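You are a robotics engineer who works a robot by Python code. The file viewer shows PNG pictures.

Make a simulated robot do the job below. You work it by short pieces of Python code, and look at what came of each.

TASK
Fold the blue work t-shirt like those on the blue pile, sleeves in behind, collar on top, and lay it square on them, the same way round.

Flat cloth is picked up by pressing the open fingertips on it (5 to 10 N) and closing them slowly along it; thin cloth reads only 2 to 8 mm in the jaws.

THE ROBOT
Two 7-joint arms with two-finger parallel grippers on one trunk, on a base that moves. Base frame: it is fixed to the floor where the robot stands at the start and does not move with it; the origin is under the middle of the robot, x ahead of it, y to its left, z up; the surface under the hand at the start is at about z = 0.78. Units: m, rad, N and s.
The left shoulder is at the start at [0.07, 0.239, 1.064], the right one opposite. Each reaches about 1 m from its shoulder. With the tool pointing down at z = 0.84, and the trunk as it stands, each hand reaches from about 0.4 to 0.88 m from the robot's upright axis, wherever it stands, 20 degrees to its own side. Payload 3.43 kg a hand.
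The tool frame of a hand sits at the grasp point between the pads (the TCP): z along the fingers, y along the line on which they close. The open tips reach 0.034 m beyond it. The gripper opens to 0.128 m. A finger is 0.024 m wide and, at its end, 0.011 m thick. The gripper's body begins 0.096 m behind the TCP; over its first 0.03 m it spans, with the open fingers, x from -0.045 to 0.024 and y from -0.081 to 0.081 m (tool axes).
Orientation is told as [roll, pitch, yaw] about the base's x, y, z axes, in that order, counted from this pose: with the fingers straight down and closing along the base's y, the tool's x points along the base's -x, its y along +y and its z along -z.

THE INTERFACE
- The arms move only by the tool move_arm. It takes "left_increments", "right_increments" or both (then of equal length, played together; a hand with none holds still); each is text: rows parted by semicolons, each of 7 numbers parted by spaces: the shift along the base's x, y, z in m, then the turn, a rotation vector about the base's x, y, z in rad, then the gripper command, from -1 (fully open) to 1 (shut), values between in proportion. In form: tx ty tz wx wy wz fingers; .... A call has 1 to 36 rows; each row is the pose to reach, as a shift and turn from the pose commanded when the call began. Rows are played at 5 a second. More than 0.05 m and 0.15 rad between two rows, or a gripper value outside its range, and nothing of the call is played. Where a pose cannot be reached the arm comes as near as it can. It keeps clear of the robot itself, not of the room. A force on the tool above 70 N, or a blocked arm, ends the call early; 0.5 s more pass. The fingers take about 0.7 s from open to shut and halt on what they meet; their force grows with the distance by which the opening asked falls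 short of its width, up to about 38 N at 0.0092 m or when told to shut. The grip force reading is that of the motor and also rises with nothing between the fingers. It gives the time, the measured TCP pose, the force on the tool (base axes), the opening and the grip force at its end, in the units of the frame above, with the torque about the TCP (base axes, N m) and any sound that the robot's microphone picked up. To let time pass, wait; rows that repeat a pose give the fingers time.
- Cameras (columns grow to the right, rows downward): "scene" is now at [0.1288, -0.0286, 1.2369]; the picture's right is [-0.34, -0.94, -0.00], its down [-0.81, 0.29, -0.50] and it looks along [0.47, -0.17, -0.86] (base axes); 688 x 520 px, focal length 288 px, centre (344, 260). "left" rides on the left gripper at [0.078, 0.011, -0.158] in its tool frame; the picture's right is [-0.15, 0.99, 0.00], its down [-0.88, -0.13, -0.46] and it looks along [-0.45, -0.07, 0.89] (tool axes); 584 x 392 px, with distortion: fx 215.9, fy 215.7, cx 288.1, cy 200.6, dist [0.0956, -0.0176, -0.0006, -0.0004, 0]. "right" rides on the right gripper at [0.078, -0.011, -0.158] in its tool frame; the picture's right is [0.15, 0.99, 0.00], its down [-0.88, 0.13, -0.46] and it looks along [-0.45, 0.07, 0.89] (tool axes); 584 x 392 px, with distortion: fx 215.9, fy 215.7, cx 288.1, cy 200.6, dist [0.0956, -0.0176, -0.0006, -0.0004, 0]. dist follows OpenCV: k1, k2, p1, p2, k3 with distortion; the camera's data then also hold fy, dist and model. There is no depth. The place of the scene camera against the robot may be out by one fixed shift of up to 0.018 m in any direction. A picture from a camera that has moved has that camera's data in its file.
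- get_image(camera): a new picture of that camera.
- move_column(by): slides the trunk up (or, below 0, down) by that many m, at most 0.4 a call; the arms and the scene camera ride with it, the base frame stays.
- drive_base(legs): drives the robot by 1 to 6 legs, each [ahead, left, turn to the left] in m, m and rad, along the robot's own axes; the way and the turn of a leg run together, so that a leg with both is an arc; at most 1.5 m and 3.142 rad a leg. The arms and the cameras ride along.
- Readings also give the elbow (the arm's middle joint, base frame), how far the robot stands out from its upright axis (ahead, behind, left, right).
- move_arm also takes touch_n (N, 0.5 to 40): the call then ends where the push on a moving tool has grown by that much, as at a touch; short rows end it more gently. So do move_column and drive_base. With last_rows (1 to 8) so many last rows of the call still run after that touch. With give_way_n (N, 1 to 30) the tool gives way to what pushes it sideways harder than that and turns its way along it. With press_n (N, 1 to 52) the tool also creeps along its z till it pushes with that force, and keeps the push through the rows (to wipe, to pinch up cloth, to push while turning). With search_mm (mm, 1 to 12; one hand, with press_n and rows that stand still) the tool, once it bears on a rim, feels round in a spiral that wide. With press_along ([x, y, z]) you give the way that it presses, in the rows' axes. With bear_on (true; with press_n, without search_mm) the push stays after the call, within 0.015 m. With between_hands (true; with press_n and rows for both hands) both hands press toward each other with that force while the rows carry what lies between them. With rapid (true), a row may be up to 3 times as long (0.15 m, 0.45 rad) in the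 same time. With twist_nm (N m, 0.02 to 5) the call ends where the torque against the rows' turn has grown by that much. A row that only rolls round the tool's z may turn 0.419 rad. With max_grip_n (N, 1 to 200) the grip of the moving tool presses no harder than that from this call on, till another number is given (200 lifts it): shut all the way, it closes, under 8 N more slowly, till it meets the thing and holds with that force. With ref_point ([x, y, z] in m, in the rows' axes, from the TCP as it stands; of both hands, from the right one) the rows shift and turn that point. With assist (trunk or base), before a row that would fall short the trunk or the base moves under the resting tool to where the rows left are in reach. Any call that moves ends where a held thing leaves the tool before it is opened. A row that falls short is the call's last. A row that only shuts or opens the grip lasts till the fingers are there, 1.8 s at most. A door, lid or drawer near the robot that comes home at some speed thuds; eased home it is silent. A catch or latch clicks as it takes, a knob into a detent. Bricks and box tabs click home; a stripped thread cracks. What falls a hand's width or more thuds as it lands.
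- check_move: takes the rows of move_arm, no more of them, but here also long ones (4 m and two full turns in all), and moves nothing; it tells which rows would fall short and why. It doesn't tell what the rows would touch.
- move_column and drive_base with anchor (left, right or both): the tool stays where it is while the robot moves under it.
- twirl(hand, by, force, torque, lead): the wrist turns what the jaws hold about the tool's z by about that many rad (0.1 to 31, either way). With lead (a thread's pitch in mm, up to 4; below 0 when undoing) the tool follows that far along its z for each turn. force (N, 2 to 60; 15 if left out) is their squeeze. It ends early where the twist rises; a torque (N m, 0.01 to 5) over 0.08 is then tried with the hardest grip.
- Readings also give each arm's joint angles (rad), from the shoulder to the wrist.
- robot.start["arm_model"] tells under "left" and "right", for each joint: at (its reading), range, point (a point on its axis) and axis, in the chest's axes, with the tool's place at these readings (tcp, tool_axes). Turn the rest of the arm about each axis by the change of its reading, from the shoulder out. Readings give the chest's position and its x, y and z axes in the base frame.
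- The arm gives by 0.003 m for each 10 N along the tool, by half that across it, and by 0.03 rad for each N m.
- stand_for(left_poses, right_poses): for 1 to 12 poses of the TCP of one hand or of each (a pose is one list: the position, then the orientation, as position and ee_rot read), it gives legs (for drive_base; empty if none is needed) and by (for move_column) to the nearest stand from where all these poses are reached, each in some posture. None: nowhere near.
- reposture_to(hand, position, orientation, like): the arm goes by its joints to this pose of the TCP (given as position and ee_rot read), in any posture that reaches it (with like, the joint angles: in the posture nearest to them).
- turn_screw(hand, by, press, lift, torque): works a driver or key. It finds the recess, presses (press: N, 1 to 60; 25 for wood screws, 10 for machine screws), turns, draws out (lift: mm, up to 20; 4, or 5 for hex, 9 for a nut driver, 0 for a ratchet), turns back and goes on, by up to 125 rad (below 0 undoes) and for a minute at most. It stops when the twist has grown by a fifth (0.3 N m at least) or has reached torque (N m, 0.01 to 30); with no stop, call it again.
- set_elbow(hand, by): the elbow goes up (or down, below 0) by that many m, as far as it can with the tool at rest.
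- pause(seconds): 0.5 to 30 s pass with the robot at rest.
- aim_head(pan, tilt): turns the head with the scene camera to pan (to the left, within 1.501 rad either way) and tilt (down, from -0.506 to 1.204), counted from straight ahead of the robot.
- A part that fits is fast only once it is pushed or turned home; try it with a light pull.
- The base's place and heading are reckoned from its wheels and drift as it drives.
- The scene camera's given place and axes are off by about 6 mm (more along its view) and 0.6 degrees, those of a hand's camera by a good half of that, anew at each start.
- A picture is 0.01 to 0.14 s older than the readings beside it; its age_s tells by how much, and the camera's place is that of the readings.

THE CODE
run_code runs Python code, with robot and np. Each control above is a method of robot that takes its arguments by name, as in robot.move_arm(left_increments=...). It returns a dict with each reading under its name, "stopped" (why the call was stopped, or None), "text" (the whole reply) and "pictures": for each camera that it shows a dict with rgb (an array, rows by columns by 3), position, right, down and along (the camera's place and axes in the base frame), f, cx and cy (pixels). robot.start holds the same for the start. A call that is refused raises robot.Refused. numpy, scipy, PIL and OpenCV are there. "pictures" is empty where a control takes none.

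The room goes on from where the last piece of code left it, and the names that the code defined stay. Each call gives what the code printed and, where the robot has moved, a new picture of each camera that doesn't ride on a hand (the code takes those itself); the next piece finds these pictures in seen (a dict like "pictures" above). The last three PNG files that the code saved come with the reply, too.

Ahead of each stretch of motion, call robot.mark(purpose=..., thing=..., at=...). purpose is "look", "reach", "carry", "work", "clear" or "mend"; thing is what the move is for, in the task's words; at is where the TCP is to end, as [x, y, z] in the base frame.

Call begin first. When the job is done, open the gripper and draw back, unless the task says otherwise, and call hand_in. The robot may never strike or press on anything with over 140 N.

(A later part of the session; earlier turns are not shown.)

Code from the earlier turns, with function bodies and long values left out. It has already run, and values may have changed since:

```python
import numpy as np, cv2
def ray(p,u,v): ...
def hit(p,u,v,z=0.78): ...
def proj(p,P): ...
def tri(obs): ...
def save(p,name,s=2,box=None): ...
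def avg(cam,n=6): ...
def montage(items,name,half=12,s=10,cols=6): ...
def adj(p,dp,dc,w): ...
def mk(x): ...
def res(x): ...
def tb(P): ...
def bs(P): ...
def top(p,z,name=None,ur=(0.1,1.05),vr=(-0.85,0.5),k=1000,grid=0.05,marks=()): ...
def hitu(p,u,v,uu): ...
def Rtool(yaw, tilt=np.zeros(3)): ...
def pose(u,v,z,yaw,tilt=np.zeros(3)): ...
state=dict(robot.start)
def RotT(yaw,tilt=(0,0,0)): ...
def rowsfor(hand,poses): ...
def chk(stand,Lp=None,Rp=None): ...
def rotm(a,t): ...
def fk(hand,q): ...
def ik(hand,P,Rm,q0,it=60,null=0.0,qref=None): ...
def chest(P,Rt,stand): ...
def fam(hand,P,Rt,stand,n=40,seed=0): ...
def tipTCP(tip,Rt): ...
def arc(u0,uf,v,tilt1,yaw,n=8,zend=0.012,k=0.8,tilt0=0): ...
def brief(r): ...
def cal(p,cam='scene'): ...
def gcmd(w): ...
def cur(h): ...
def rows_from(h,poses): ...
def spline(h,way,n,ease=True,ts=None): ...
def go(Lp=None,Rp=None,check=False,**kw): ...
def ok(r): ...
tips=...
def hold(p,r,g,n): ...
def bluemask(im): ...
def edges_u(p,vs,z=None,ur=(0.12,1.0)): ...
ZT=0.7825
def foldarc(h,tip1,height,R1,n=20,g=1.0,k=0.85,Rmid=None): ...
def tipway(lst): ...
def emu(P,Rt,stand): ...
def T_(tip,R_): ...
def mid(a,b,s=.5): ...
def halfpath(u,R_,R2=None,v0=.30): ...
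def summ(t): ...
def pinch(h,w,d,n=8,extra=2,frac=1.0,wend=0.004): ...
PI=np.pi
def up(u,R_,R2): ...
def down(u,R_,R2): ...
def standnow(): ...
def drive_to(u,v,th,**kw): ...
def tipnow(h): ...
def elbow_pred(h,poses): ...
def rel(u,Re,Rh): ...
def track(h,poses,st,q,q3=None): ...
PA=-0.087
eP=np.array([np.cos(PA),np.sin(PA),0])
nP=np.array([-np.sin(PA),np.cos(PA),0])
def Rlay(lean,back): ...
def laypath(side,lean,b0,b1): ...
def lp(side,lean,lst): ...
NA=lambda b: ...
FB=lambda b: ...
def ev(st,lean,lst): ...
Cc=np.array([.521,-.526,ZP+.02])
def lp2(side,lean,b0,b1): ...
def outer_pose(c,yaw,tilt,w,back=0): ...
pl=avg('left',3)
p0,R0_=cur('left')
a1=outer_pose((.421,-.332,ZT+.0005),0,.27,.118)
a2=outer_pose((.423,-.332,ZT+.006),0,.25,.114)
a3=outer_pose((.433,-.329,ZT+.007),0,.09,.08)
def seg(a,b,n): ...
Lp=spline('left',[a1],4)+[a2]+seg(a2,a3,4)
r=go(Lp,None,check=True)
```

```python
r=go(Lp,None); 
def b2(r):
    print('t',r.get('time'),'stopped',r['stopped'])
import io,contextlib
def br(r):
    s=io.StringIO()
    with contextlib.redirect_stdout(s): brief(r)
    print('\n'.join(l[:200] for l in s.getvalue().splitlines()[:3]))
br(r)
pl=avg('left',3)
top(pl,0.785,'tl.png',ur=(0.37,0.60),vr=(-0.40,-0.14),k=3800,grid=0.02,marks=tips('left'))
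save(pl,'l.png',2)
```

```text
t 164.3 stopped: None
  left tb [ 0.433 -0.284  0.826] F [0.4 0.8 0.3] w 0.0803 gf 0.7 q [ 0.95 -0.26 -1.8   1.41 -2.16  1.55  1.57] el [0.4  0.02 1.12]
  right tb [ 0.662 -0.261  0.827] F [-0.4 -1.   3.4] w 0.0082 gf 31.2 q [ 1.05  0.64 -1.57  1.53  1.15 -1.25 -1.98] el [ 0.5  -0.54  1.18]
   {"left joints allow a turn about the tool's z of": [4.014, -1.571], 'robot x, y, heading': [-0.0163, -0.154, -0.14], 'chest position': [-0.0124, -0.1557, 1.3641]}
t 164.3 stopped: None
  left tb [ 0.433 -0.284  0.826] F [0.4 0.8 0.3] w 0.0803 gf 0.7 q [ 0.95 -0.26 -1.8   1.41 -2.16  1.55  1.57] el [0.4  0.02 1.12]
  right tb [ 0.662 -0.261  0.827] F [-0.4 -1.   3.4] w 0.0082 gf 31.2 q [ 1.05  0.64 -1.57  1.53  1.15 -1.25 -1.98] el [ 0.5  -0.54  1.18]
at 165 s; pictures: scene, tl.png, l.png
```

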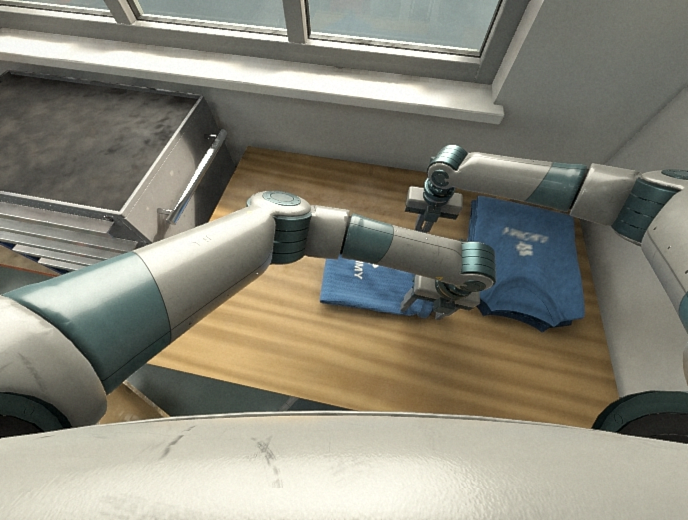

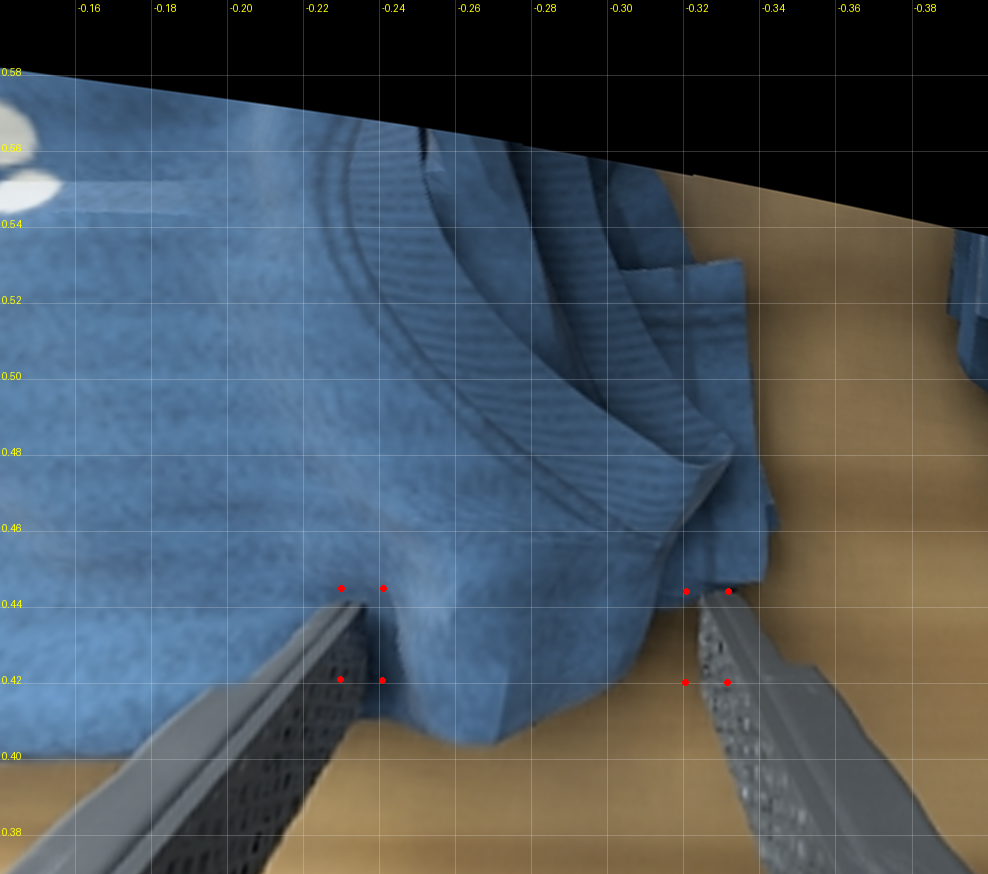

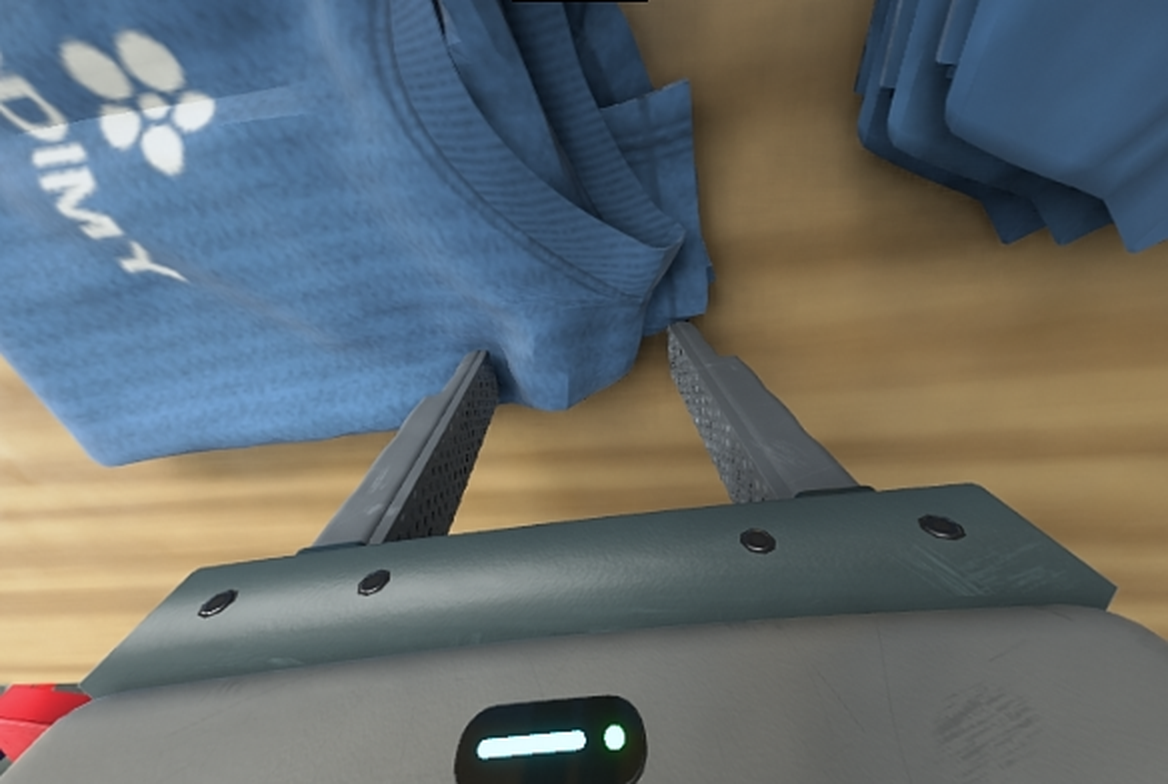

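```python
robot.mark(purpose='reach',thing='blue work t-shirt (near shoulder and hem)',at=[float(x) for x in bs(np.array([.451,-.286,.824]))])
p0,R0_=cur('left')
c3=outer_pose((.455,-.331,ZT+.007),0.08,.085,.08)
print(c3[0])
g=c3[2]
w1=(p0+np.array([0.002,0,.014]),mid(R0_,c3[1],.2),g)
w2=(c3[0]+np.array([-0.002,0,.014]),mid(R0_,c3[1],.9),g)
Lp=spline('left',[w1,w2,c3],7)
for x in Lp: print(x[0])
print(go(Lp,None,check=True)['text'][:200])
```

```text
[ 0.451 -0.286  0.827]
[ 0.433 -0.284  0.833]
[ 0.434 -0.284  0.84 ]
[ 0.438 -0.285  0.841]
[ 0.446 -0.286  0.841]
[ 0.45  -0.286  0.841]
[ 0.451 -0.286  0.834]
[ 0.451 -0.286  0.827]
check: every row is in reach
every row is in reach
at 165 s; pictures: scene
```

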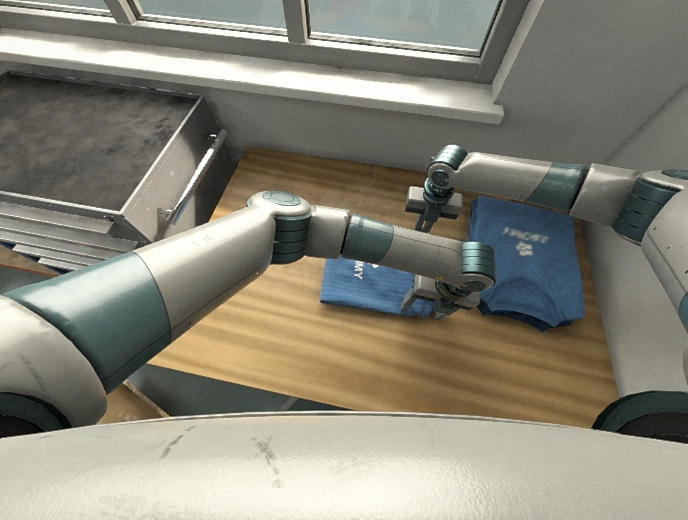

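```python
r=go(Lp,None)
pl=avg('left',3)
top(pl,0.787,'tl.png',ur=(0.37,0.60),vr=(-0.40,-0.14),k=3800,grid=0.02,marks=tips('left'))
save(pl,'l2.png',5,box=(220,70,400,230))
```

```text
t 166.5 stopped: None
  left tb [ 0.452 -0.286  0.828] F [0.2 0.3 0.5] w 0.0803 gf 0.1 q [ 0.96 -0.26 -1.76  1.36 -2.15  1.53  1.59] el [0.4  0.02 1.12]
  right tb [ 0.662 -0.261  0.827] F [-0.6 -1.   3.4] w 0.0082 gf 31.4 q [ 1.05  0.65 -1.57  1.53  1.15 -1.25 -1.98] el [ 0.5  -0.54  1.18]
   {"left joints allow a turn about the tool's z of": [4.712, -1.571], 'robot x, y, heading': [-0.0163, -0.154, -0.14], 'chest position': [-0.0124, -0.1558, 1.3641]}
at 167 s; pictures: scene, tl.png, l2.png
```

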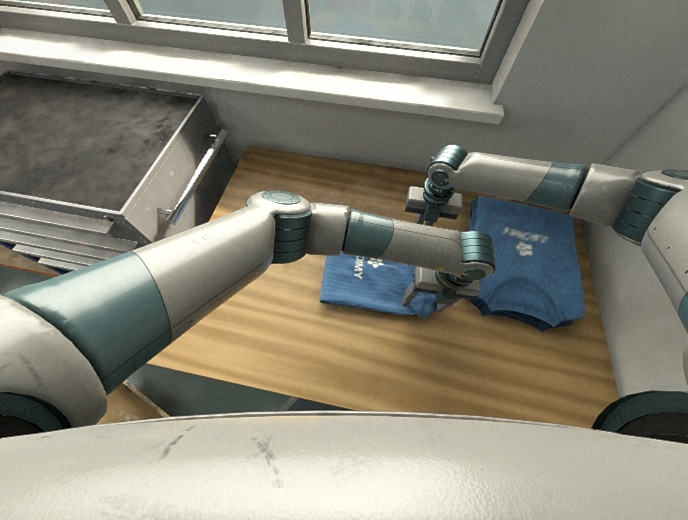

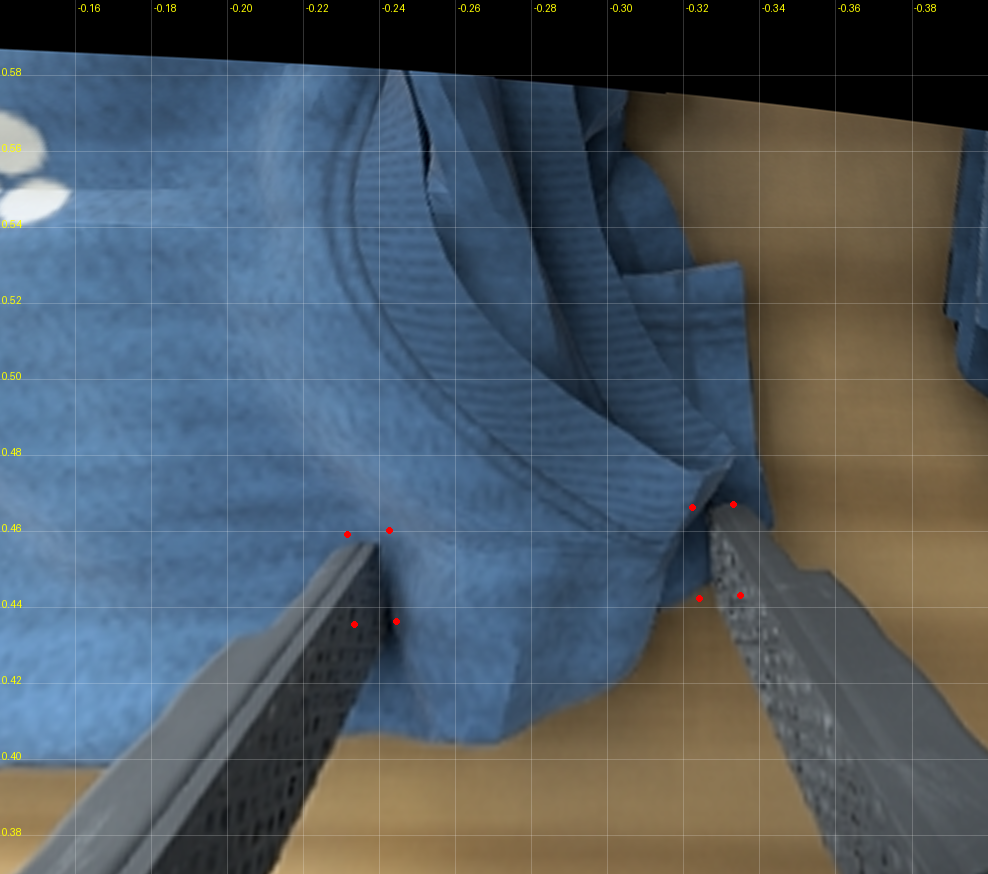

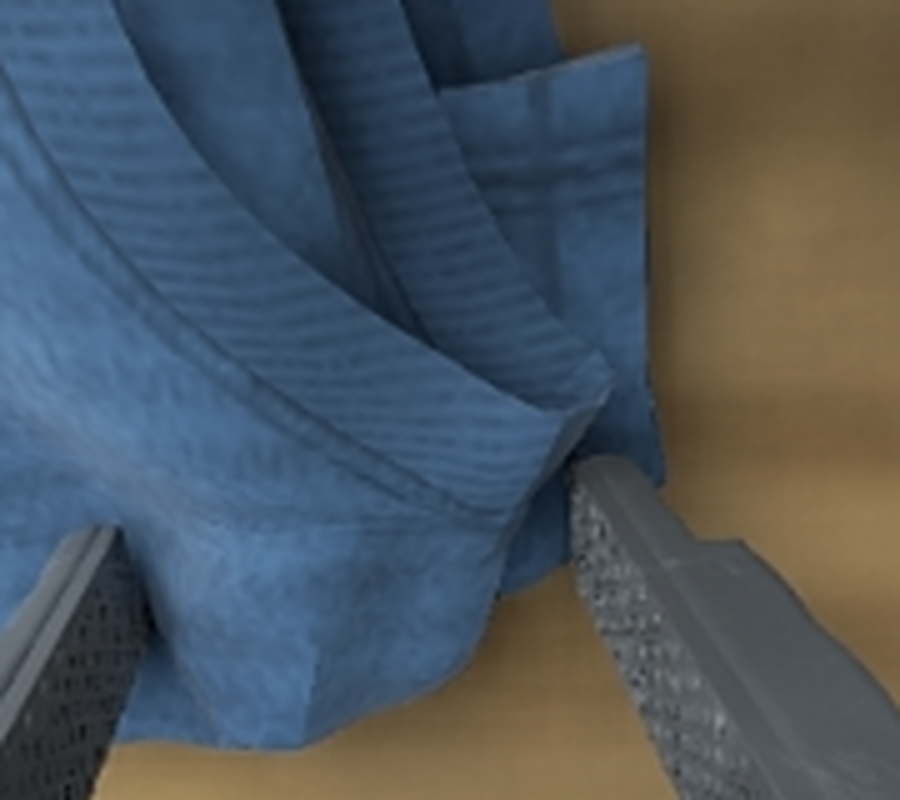

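```python
robot.mark(purpose='reach',thing='blue work t-shirt (near shoulder and hem)',at=[float(x) for x in bs(np.array([.448,-.25,.822]))])
p0,R0_=cur('left')
r=go(hold(p0-np.array([0,0,.002]),R0_,gcmd(.08),4),None,press_n=10,press_along=[0,0,-1])
print(tipnow('left'))
Lp=pinch('left',.08,[-np.sin(.08),np.cos(.08),0],n=11,wend=.011,extra=2)
for x in Lp: print(x[0],round(x[2],3))
pl=avg('left',2); save(pl,'l2.png',5,box=(220,70,400,230))
```

```text
t 168.1 stopped: None
  left tb [ 0.451 -0.287  0.822] F [ 0.3  2.5 10.8] w 0.08 gf 0.1 q [ 0.95 -0.26 -1.77  1.35 -2.16  1.51  1.59] el [0.4  0.02 1.12]
  right tb [ 0.662 -0.261  0.827] F [-0.1 -0.8  3.8] w 0.0082 gf 31.7 q [ 1.05  0.64 -1.57  1.53  1.15 -1.25 -1.98] el [ 0.5  -0.54  1.18]
   {"left joints allow a turn about the tool's z of": [4.712, -1.571], 'robot x, y, heading': [-0.0163, -0.154, -0.14], 'chest position': [-0.0131, -0.1547, 1.3643]}
[ 0.451 -0.284  0.788]
[ 0.451 -0.283  0.822] -0.25
[ 0.451 -0.28   0.822] -0.136
[ 0.451 -0.277  0.822] -0.023
[ 0.45  -0.274  0.822] 0.091
[ 0.45  -0.271  0.822] 0.205
[ 0.45  -0.268  0.822] 0.318
[ 0.45  -0.265  0.822] 0.432
[ 0.449 -0.262  0.822] 0.545
[ 0.449 -0.258  0.822] 0.659
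[ 0.449 -0.255  0.822] 0.773
[ 0.449 -0.252  0.822] 0.886
[ 0.449 -0.252  0.822] 1.0
[ 0.449 -0.252  0.822] 1.0
at 169 s; pictures: scene, l2.png
```

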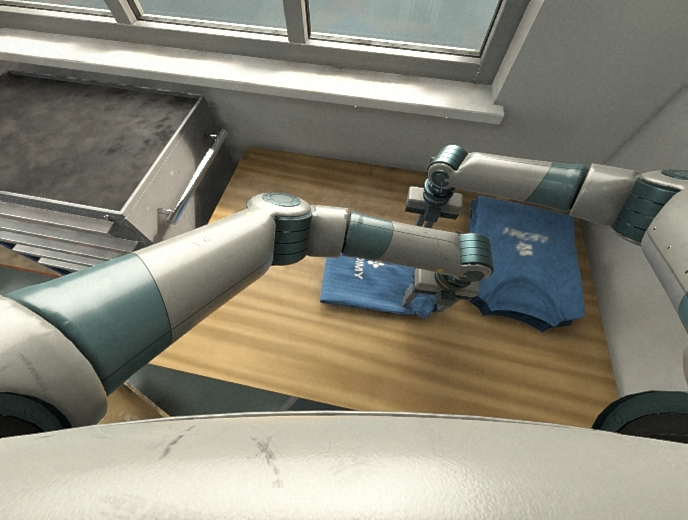

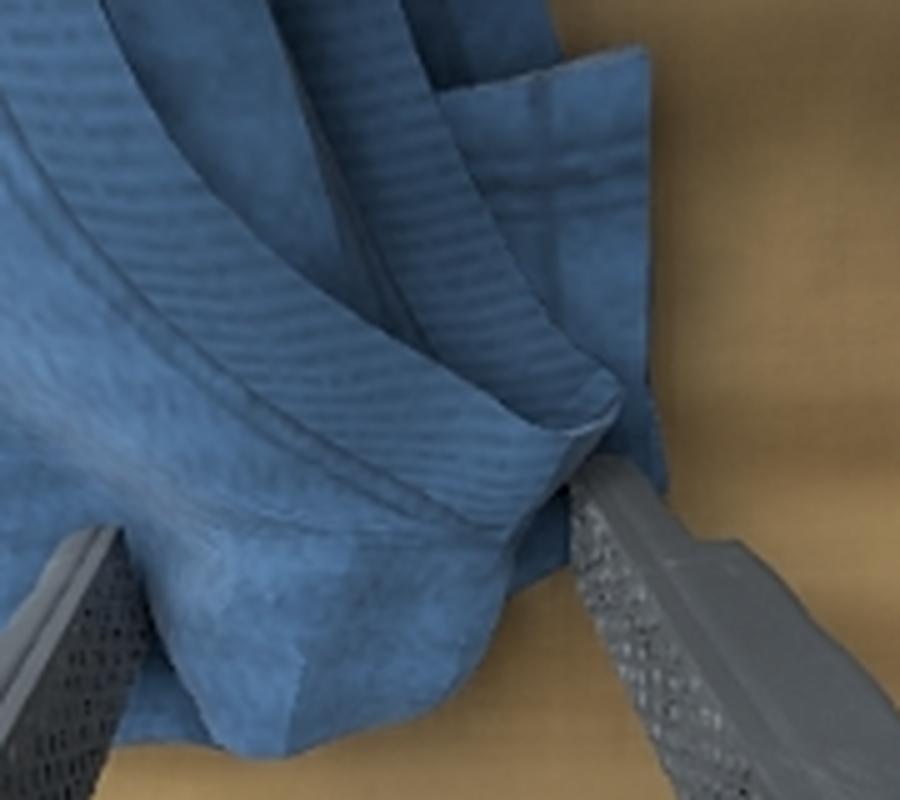

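```python
p0,R0_=cur('left')
yw=0.08; d=np.array([-np.sin(yw),np.cos(yw),0]); t0=.085
ref=outer_pose((0,0,0),yw,t0,.08)
c0=p0-ref[0]
inner=c0+d*.091*np.cos(t0)+np.array([0,0,.091*np.sin(t0)])
print(c0,inner)
Lp=[]
base=pinch('left',.08,d,n=11,wend=.011,extra=2)
ws=list(np.linspace(.08,.011,12)[1:])+[.011,.011]
gs=[gcmd(w) for w in ws[:10]]+[.886,1,1]
for w,g in zip(ws,gs):
    s=w+.011; t=min(.21,np.arcsin(.091*np.sin(t0)/s))
    c=inner-d*s*np.cos(t)-np.array([0,0,s*np.sin(t)])
    q=outer_pose(c,yw,t,w)
    Lp.append((q[0],q[1]*ref[1].inv()*R0_,g)); print(q[0],round(t,3),round(g,3),c)
print(go(Lp,None,check=True)['text'][:200])
```

```text
[ 0.455 -0.331  0.784] [ 0.448 -0.241  0.791]
[ 0.451 -0.283  0.822] 0.091 -0.152 [ 0.454 -0.325  0.784]
[ 0.451 -0.28   0.822] 0.099 -0.054 [ 0.454 -0.319  0.784]
[ 0.451 -0.277  0.822] 0.107 0.044 [ 0.453 -0.312  0.784]
[ 0.45  -0.274  0.822] 0.117 0.142 [ 0.453 -0.306  0.784]
[ 0.45  -0.271  0.822] 0.13 0.24 [ 0.452 -0.3    0.784]
[ 0.45  -0.268  0.822] 0.145 0.338 [ 0.452 -0.293  0.784]
[ 0.45  -0.265  0.822] 0.165 0.436 [ 0.451 -0.287  0.784]
[ 0.449 -0.262  0.822] 0.19 0.534 [ 0.451 -0.281  0.784]
[ 0.449 -0.259  0.822] 0.21 0.632 [ 0.45  -0.274  0.784]
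[ 0.449 -0.256  0.823] 0.21 0.73 [ 0.45  -0.268  0.786]
[ 0.449 -0.253  0.824] 0.21 0.886 [ 0.449 -0.262  0.787]
[ 0.449 -0.253  0.824] 0.21 1 [ 0.449 -0.262  0.787]
[ 0.449 -0.253  0.824] 0.21 1 [ 0.449 -0.262  0.787]
check: every row is in reach
every row is in reach
at 169 s; pictures: scene
```

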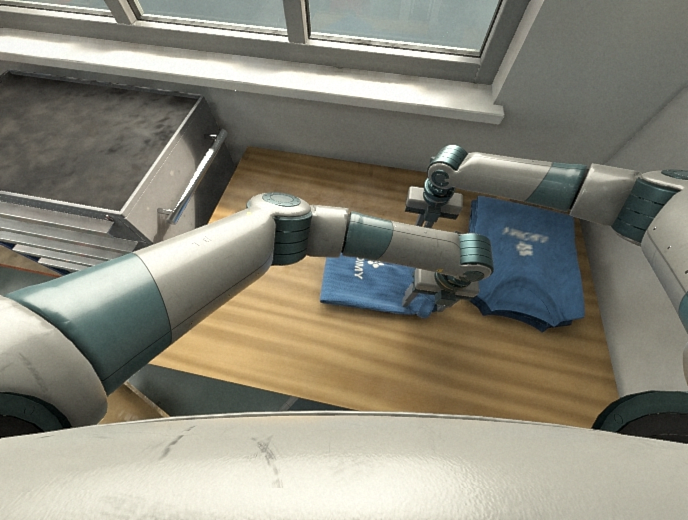

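```python
r=go(Lp,None,press_n=10,press_along=[0,0,-1])
print(tipnow('left'))
pl=avg('left',3); save(pl,'l2.png',4,box=(170,20,420,250))
top(pl,0.787,'tl.png',ur=(0.37,0.60),vr=(-0.40,-0.14),k=3800,grid=0.02,marks=tips('left'))
ps=cal(avg('scene',3)); save(ps,'s.png',5,box=(300,180,500,340))
```

```text
t 171.7 stopped: None
  left tb [ 0.449 -0.255  0.822] F [ 1.  -3.1  9.2] w 0.0121 gf 29.1 q [ 0.96 -0.26 -1.8   1.35 -2.13  1.61  1.61] el [0.41 0.03 1.13]
  right tb [ 0.662 -0.261  0.827] F [-0.5 -0.7  3.1] w 0.0082 gf 31.3 q [ 1.05  0.64 -1.57  1.53  1.15 -1.25 -1.98] el [ 0.5  -0.54  1.18]
   {"left joints allow a turn about the tool's z of": [4.712, -1.571], 'robot x, y, heading': [-0.0163, -0.154, -0.14], 'chest position': [-0.0131, -0.1558, 1.3642]}
[ 0.449 -0.248  0.788]
at 172 s; pictures: scene, l2.png, tl.png, s.png
```

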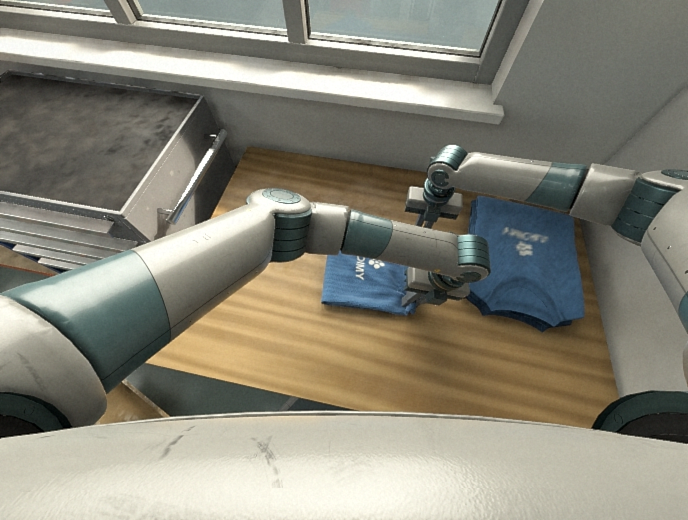

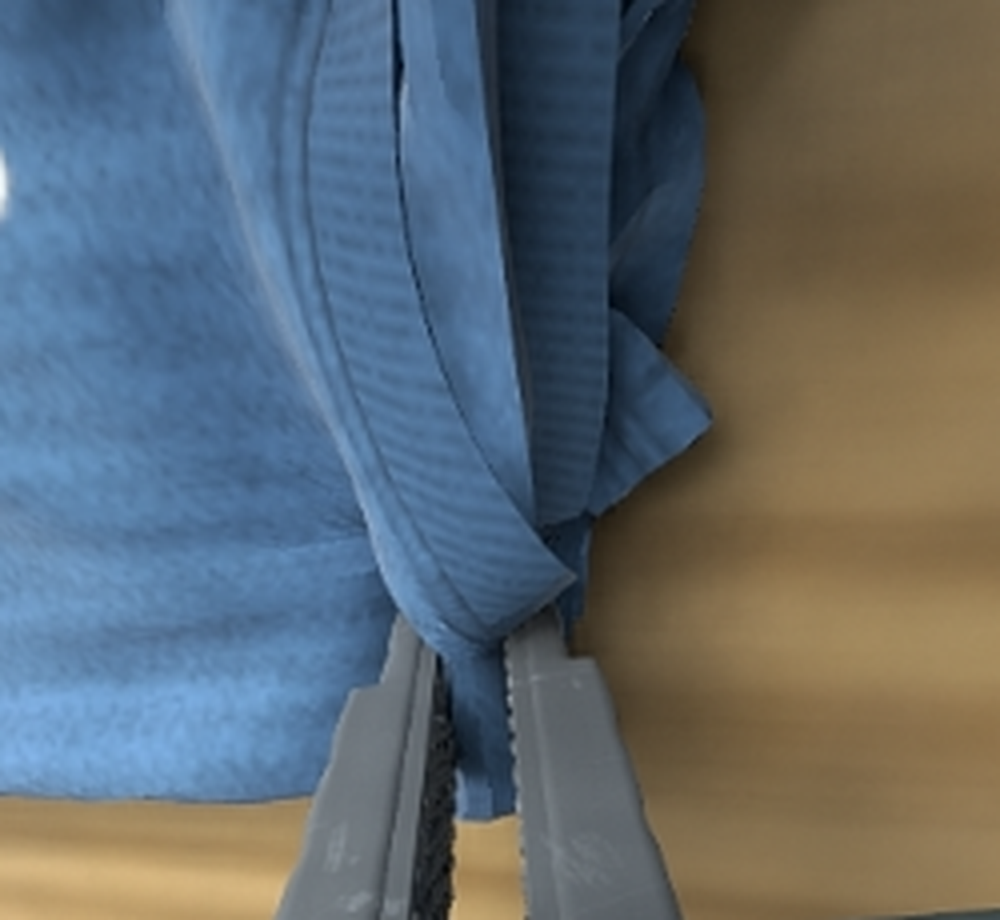

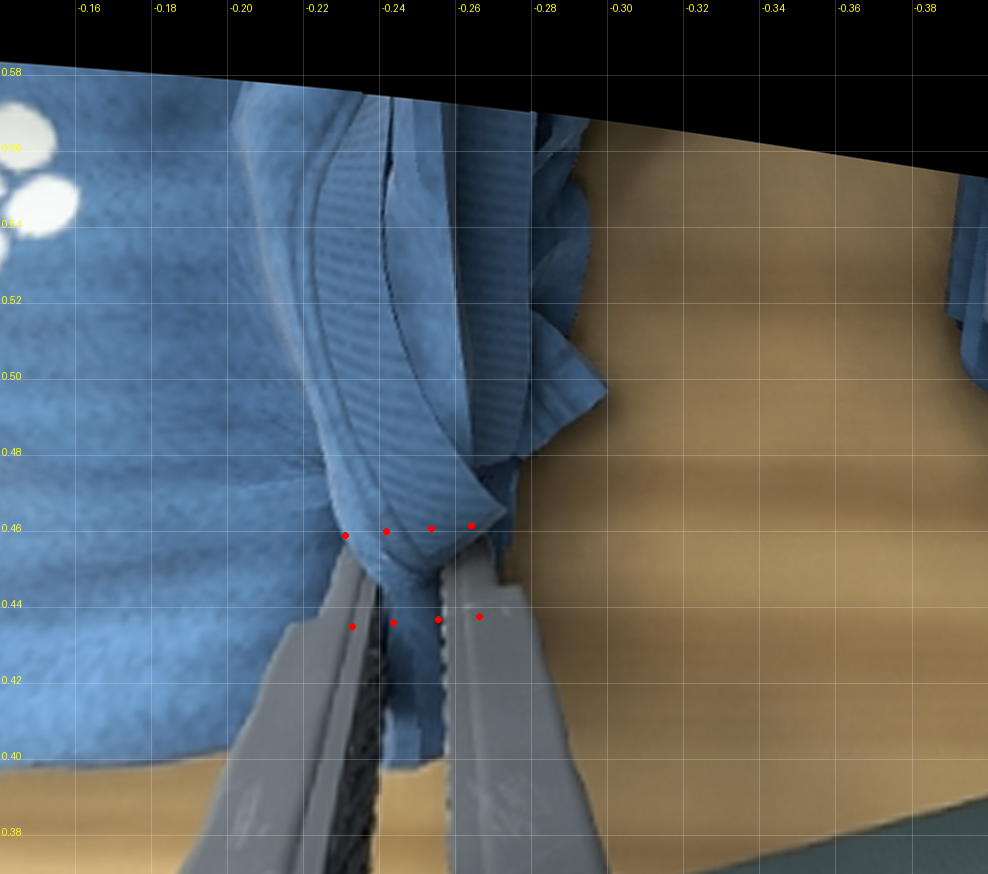

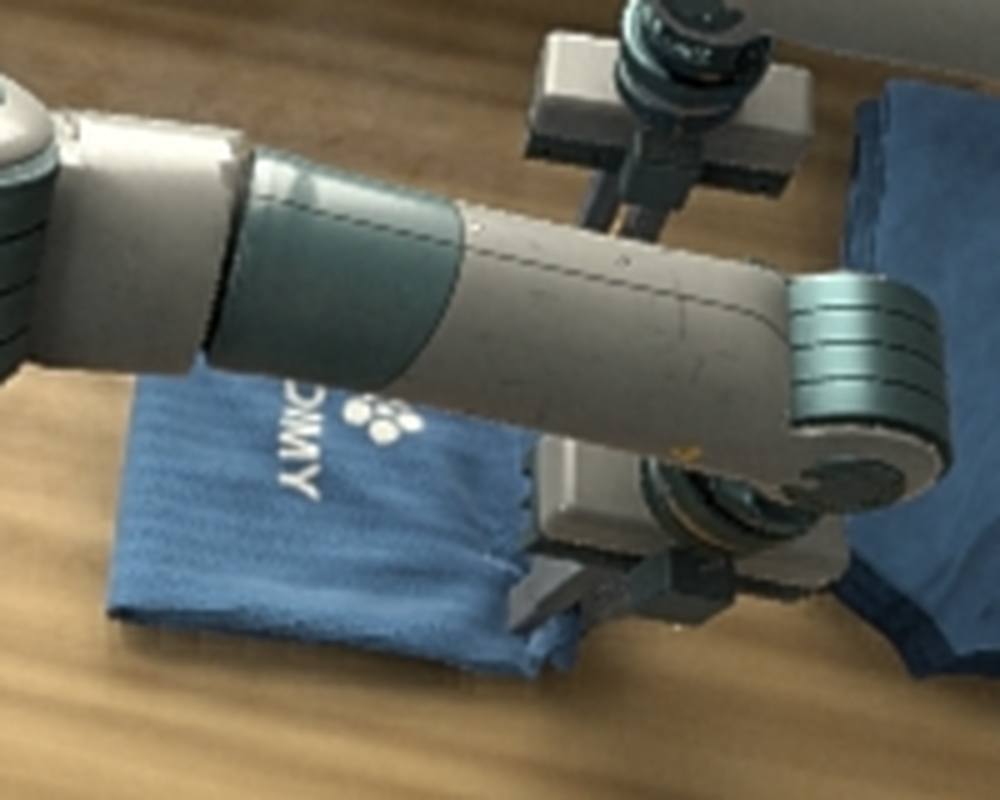

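```python
print(tipnow('left'),tipnow('right'),standnow())
ps=cal(avg('scene',4))
top(ps,0.795,'ts.png',ur=(0.35,0.75),vr=(-0.40,0.05),k=2200,grid=0.025)
pl=avg('left',3); pr=avg('right',3)
top(pl,0.795,'tl.png',ur=(0.35,0.75),vr=(-0.40,0.05),k=2200,grid=0.025)
top(pr,0.795,'tr.png',ur=(0.35,0.75),vr=(-0.40,0.05),k=2200,grid=0.025)
import dis
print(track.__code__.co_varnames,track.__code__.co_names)
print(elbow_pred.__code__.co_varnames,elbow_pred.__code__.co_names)
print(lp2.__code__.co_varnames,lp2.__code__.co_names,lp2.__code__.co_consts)
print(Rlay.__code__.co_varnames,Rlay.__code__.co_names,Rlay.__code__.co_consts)
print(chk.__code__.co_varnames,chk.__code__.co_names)
print(PA,eP,nP,Cc)
```

```text
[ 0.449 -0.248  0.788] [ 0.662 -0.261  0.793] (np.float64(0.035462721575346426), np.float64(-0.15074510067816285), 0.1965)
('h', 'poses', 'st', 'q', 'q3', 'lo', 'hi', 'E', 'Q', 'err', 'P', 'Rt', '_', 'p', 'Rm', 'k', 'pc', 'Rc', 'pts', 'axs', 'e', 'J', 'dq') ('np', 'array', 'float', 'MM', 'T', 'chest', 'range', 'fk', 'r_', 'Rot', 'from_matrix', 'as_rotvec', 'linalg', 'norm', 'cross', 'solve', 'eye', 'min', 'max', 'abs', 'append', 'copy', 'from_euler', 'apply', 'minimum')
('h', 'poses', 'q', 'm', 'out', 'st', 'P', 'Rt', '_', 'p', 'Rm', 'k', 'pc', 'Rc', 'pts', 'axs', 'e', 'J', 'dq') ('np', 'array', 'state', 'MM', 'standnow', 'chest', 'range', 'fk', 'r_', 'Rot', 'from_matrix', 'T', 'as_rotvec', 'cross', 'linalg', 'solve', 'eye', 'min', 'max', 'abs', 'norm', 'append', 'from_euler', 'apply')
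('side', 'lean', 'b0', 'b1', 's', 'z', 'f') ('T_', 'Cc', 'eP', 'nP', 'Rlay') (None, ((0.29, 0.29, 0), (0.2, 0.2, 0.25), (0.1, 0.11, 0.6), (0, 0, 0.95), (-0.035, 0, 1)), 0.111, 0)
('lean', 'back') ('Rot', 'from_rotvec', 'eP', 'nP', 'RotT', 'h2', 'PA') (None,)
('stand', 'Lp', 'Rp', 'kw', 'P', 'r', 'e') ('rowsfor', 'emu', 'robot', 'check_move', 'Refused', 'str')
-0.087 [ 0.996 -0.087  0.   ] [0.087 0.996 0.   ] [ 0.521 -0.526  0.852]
at 172 s; pictures: ts.png, tl.png, tr.png
```

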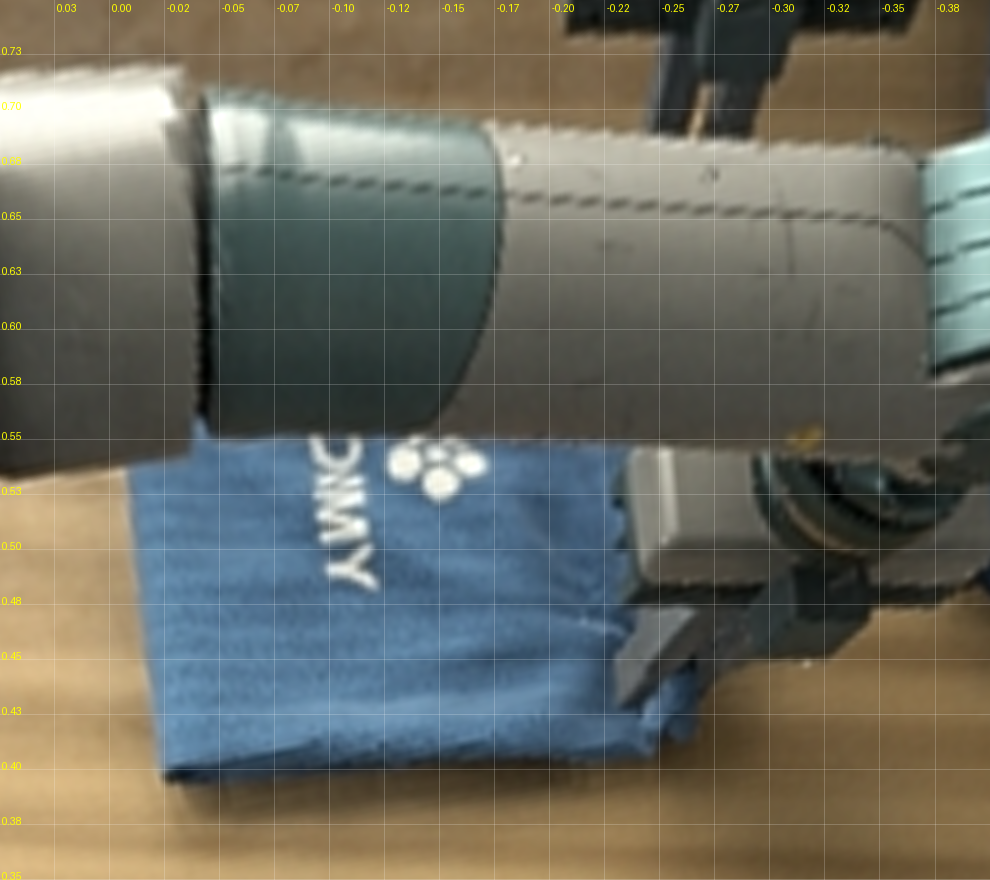

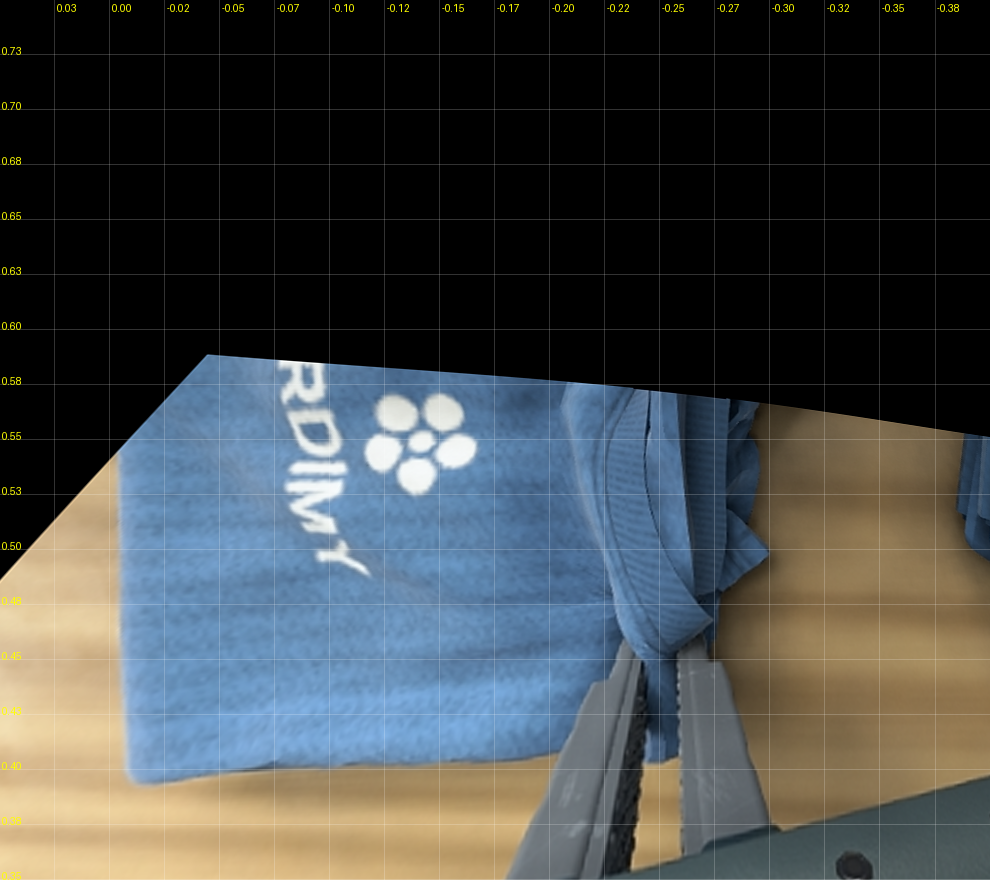

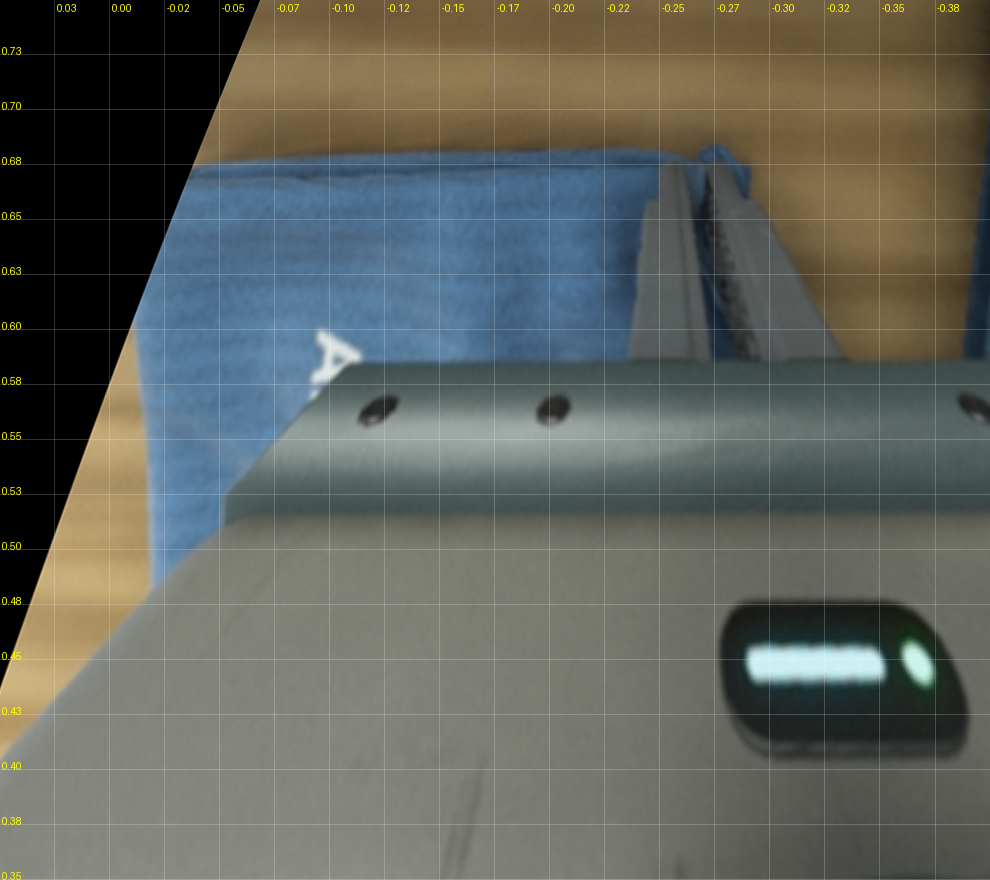

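```python
tl=tipnow('left'); tr=tipnow('right'); _,RL0=cur('left'); _,RR0=cur('right')
ax=np.array([-.06,.998,0])  # toward the fold
RLu=RotT(PI+.07); 
print(RLu.as_matrix().round(2), RL0.as_matrix().round(2))
def W(tip,R): 
    q=T_(np.array(tip,float),R); return (q[0],q[1],1.0)
print(T_(tl,RL0), cur('left')[0])
Lw=[W(tl+ax*.008+[0,0,.035],RL0),W(tl+ax*.045+[0,0,.105],mid(RL0,RLu,.4))]
Rw=[W(tr+ax*.008+[0,0,.035],RR0),W(tr+ax*.045+[0,0,.112],RR0)]
Lp=spline('left',Lw,7); Rp=spline('right',Rw,7)
for a,b in zip(Lp,Rp): print(a[0],b[0],a[2],b[2])
print(go(Lp,Rp,check=True)['text'][:200])
```

```text
[[-1.    0.07  0.  ]
 [-0.07 -1.    0.  ]
 [ 0.    0.    1.  ]] [[-1.    0.08  0.01]
 [-0.08 -0.98 -0.2 ]
 [-0.   -0.2   0.98]]
(array([ 0.449, -0.255,  0.822]), Rotation.from_matrix(array([[-0.997,  0.077,  0.014],
                            [-0.078, -0.976, -0.202],
                            [-0.002, -0.203,  0.979]]))) [ 0.449 -0.255  0.822]
[ 0.449 -0.253  0.833] [ 0.662 -0.259  0.838] 1.0 1.0
[ 0.449 -0.25   0.849] [ 0.661 -0.255  0.855] 1.0 1.0
[ 0.448 -0.244  0.867] [ 0.661 -0.249  0.874] 1.0 1.0
[ 0.448 -0.235  0.887] [ 0.661 -0.241  0.895] 1.0 1.0
[ 0.447 -0.225  0.904] [ 0.66  -0.232  0.914] 1.0 1.0
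[ 0.447 -0.215  0.918] [ 0.659 -0.223  0.929] 1.0 1.0
[ 0.446 -0.208  0.927] [ 0.659 -0.216  0.939] 1.0 1.0
check: every row is in reach
every row is in reach
at 172 s; pictures: scene
```

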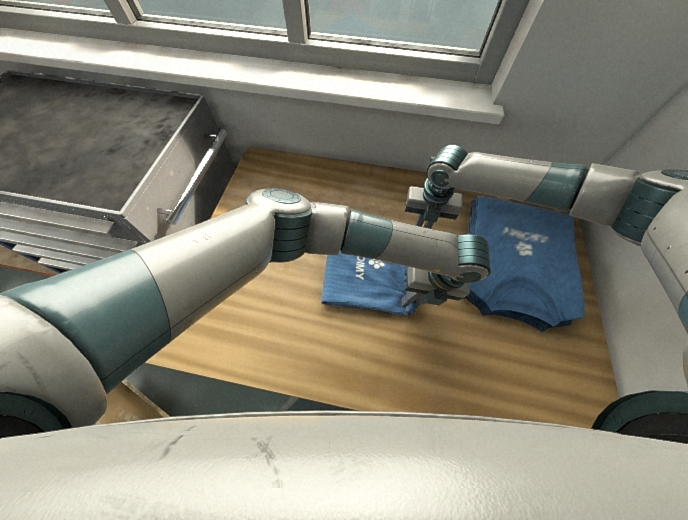

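```python
robot.mark(purpose='carry',thing='blue work t-shirt',at=[float(x) for x in bs(Rp[-1][0])])
r=go(Lp,Rp)
pl=avg('left',3); pr=avg('right',3); ps=cal(avg('scene',3))
save(pl,'l.png',2); save(pr,'r.png',2); save(ps,'s.png',5,box=(280,150,500,350))
```

```text
t 173.7 stopped: None
  left tb [ 0.446 -0.205  0.924] F [ 0.9  0.  -1.4] w 0.0113 gf 26.9 q [ 1.09 -0.09 -1.66  1.73 -2.04  1.72  1.71] el [0.44 0.1  1.16]
  right tb [ 0.659 -0.217  0.937] F [-0.5 -0.3 -1.1] w 0.0082 gf 31.1 q [ 1.19  0.63 -1.51  1.69  1.24 -1.45 -1.86] el [ 0.53 -0.52  1.23]
   {"left joints allow a turn about the tool's z of": [4.712, -1.396], "right joints allow a turn about the tool's z of": [5.236, -1.047], 'robot x, y, heading': [-0.0163, -0.154, -0.14], 'chest position': [-0.0114, -0.1553, 1.3641]}
at 175 s; pictures: scene, l.png, r.png, s.png
```

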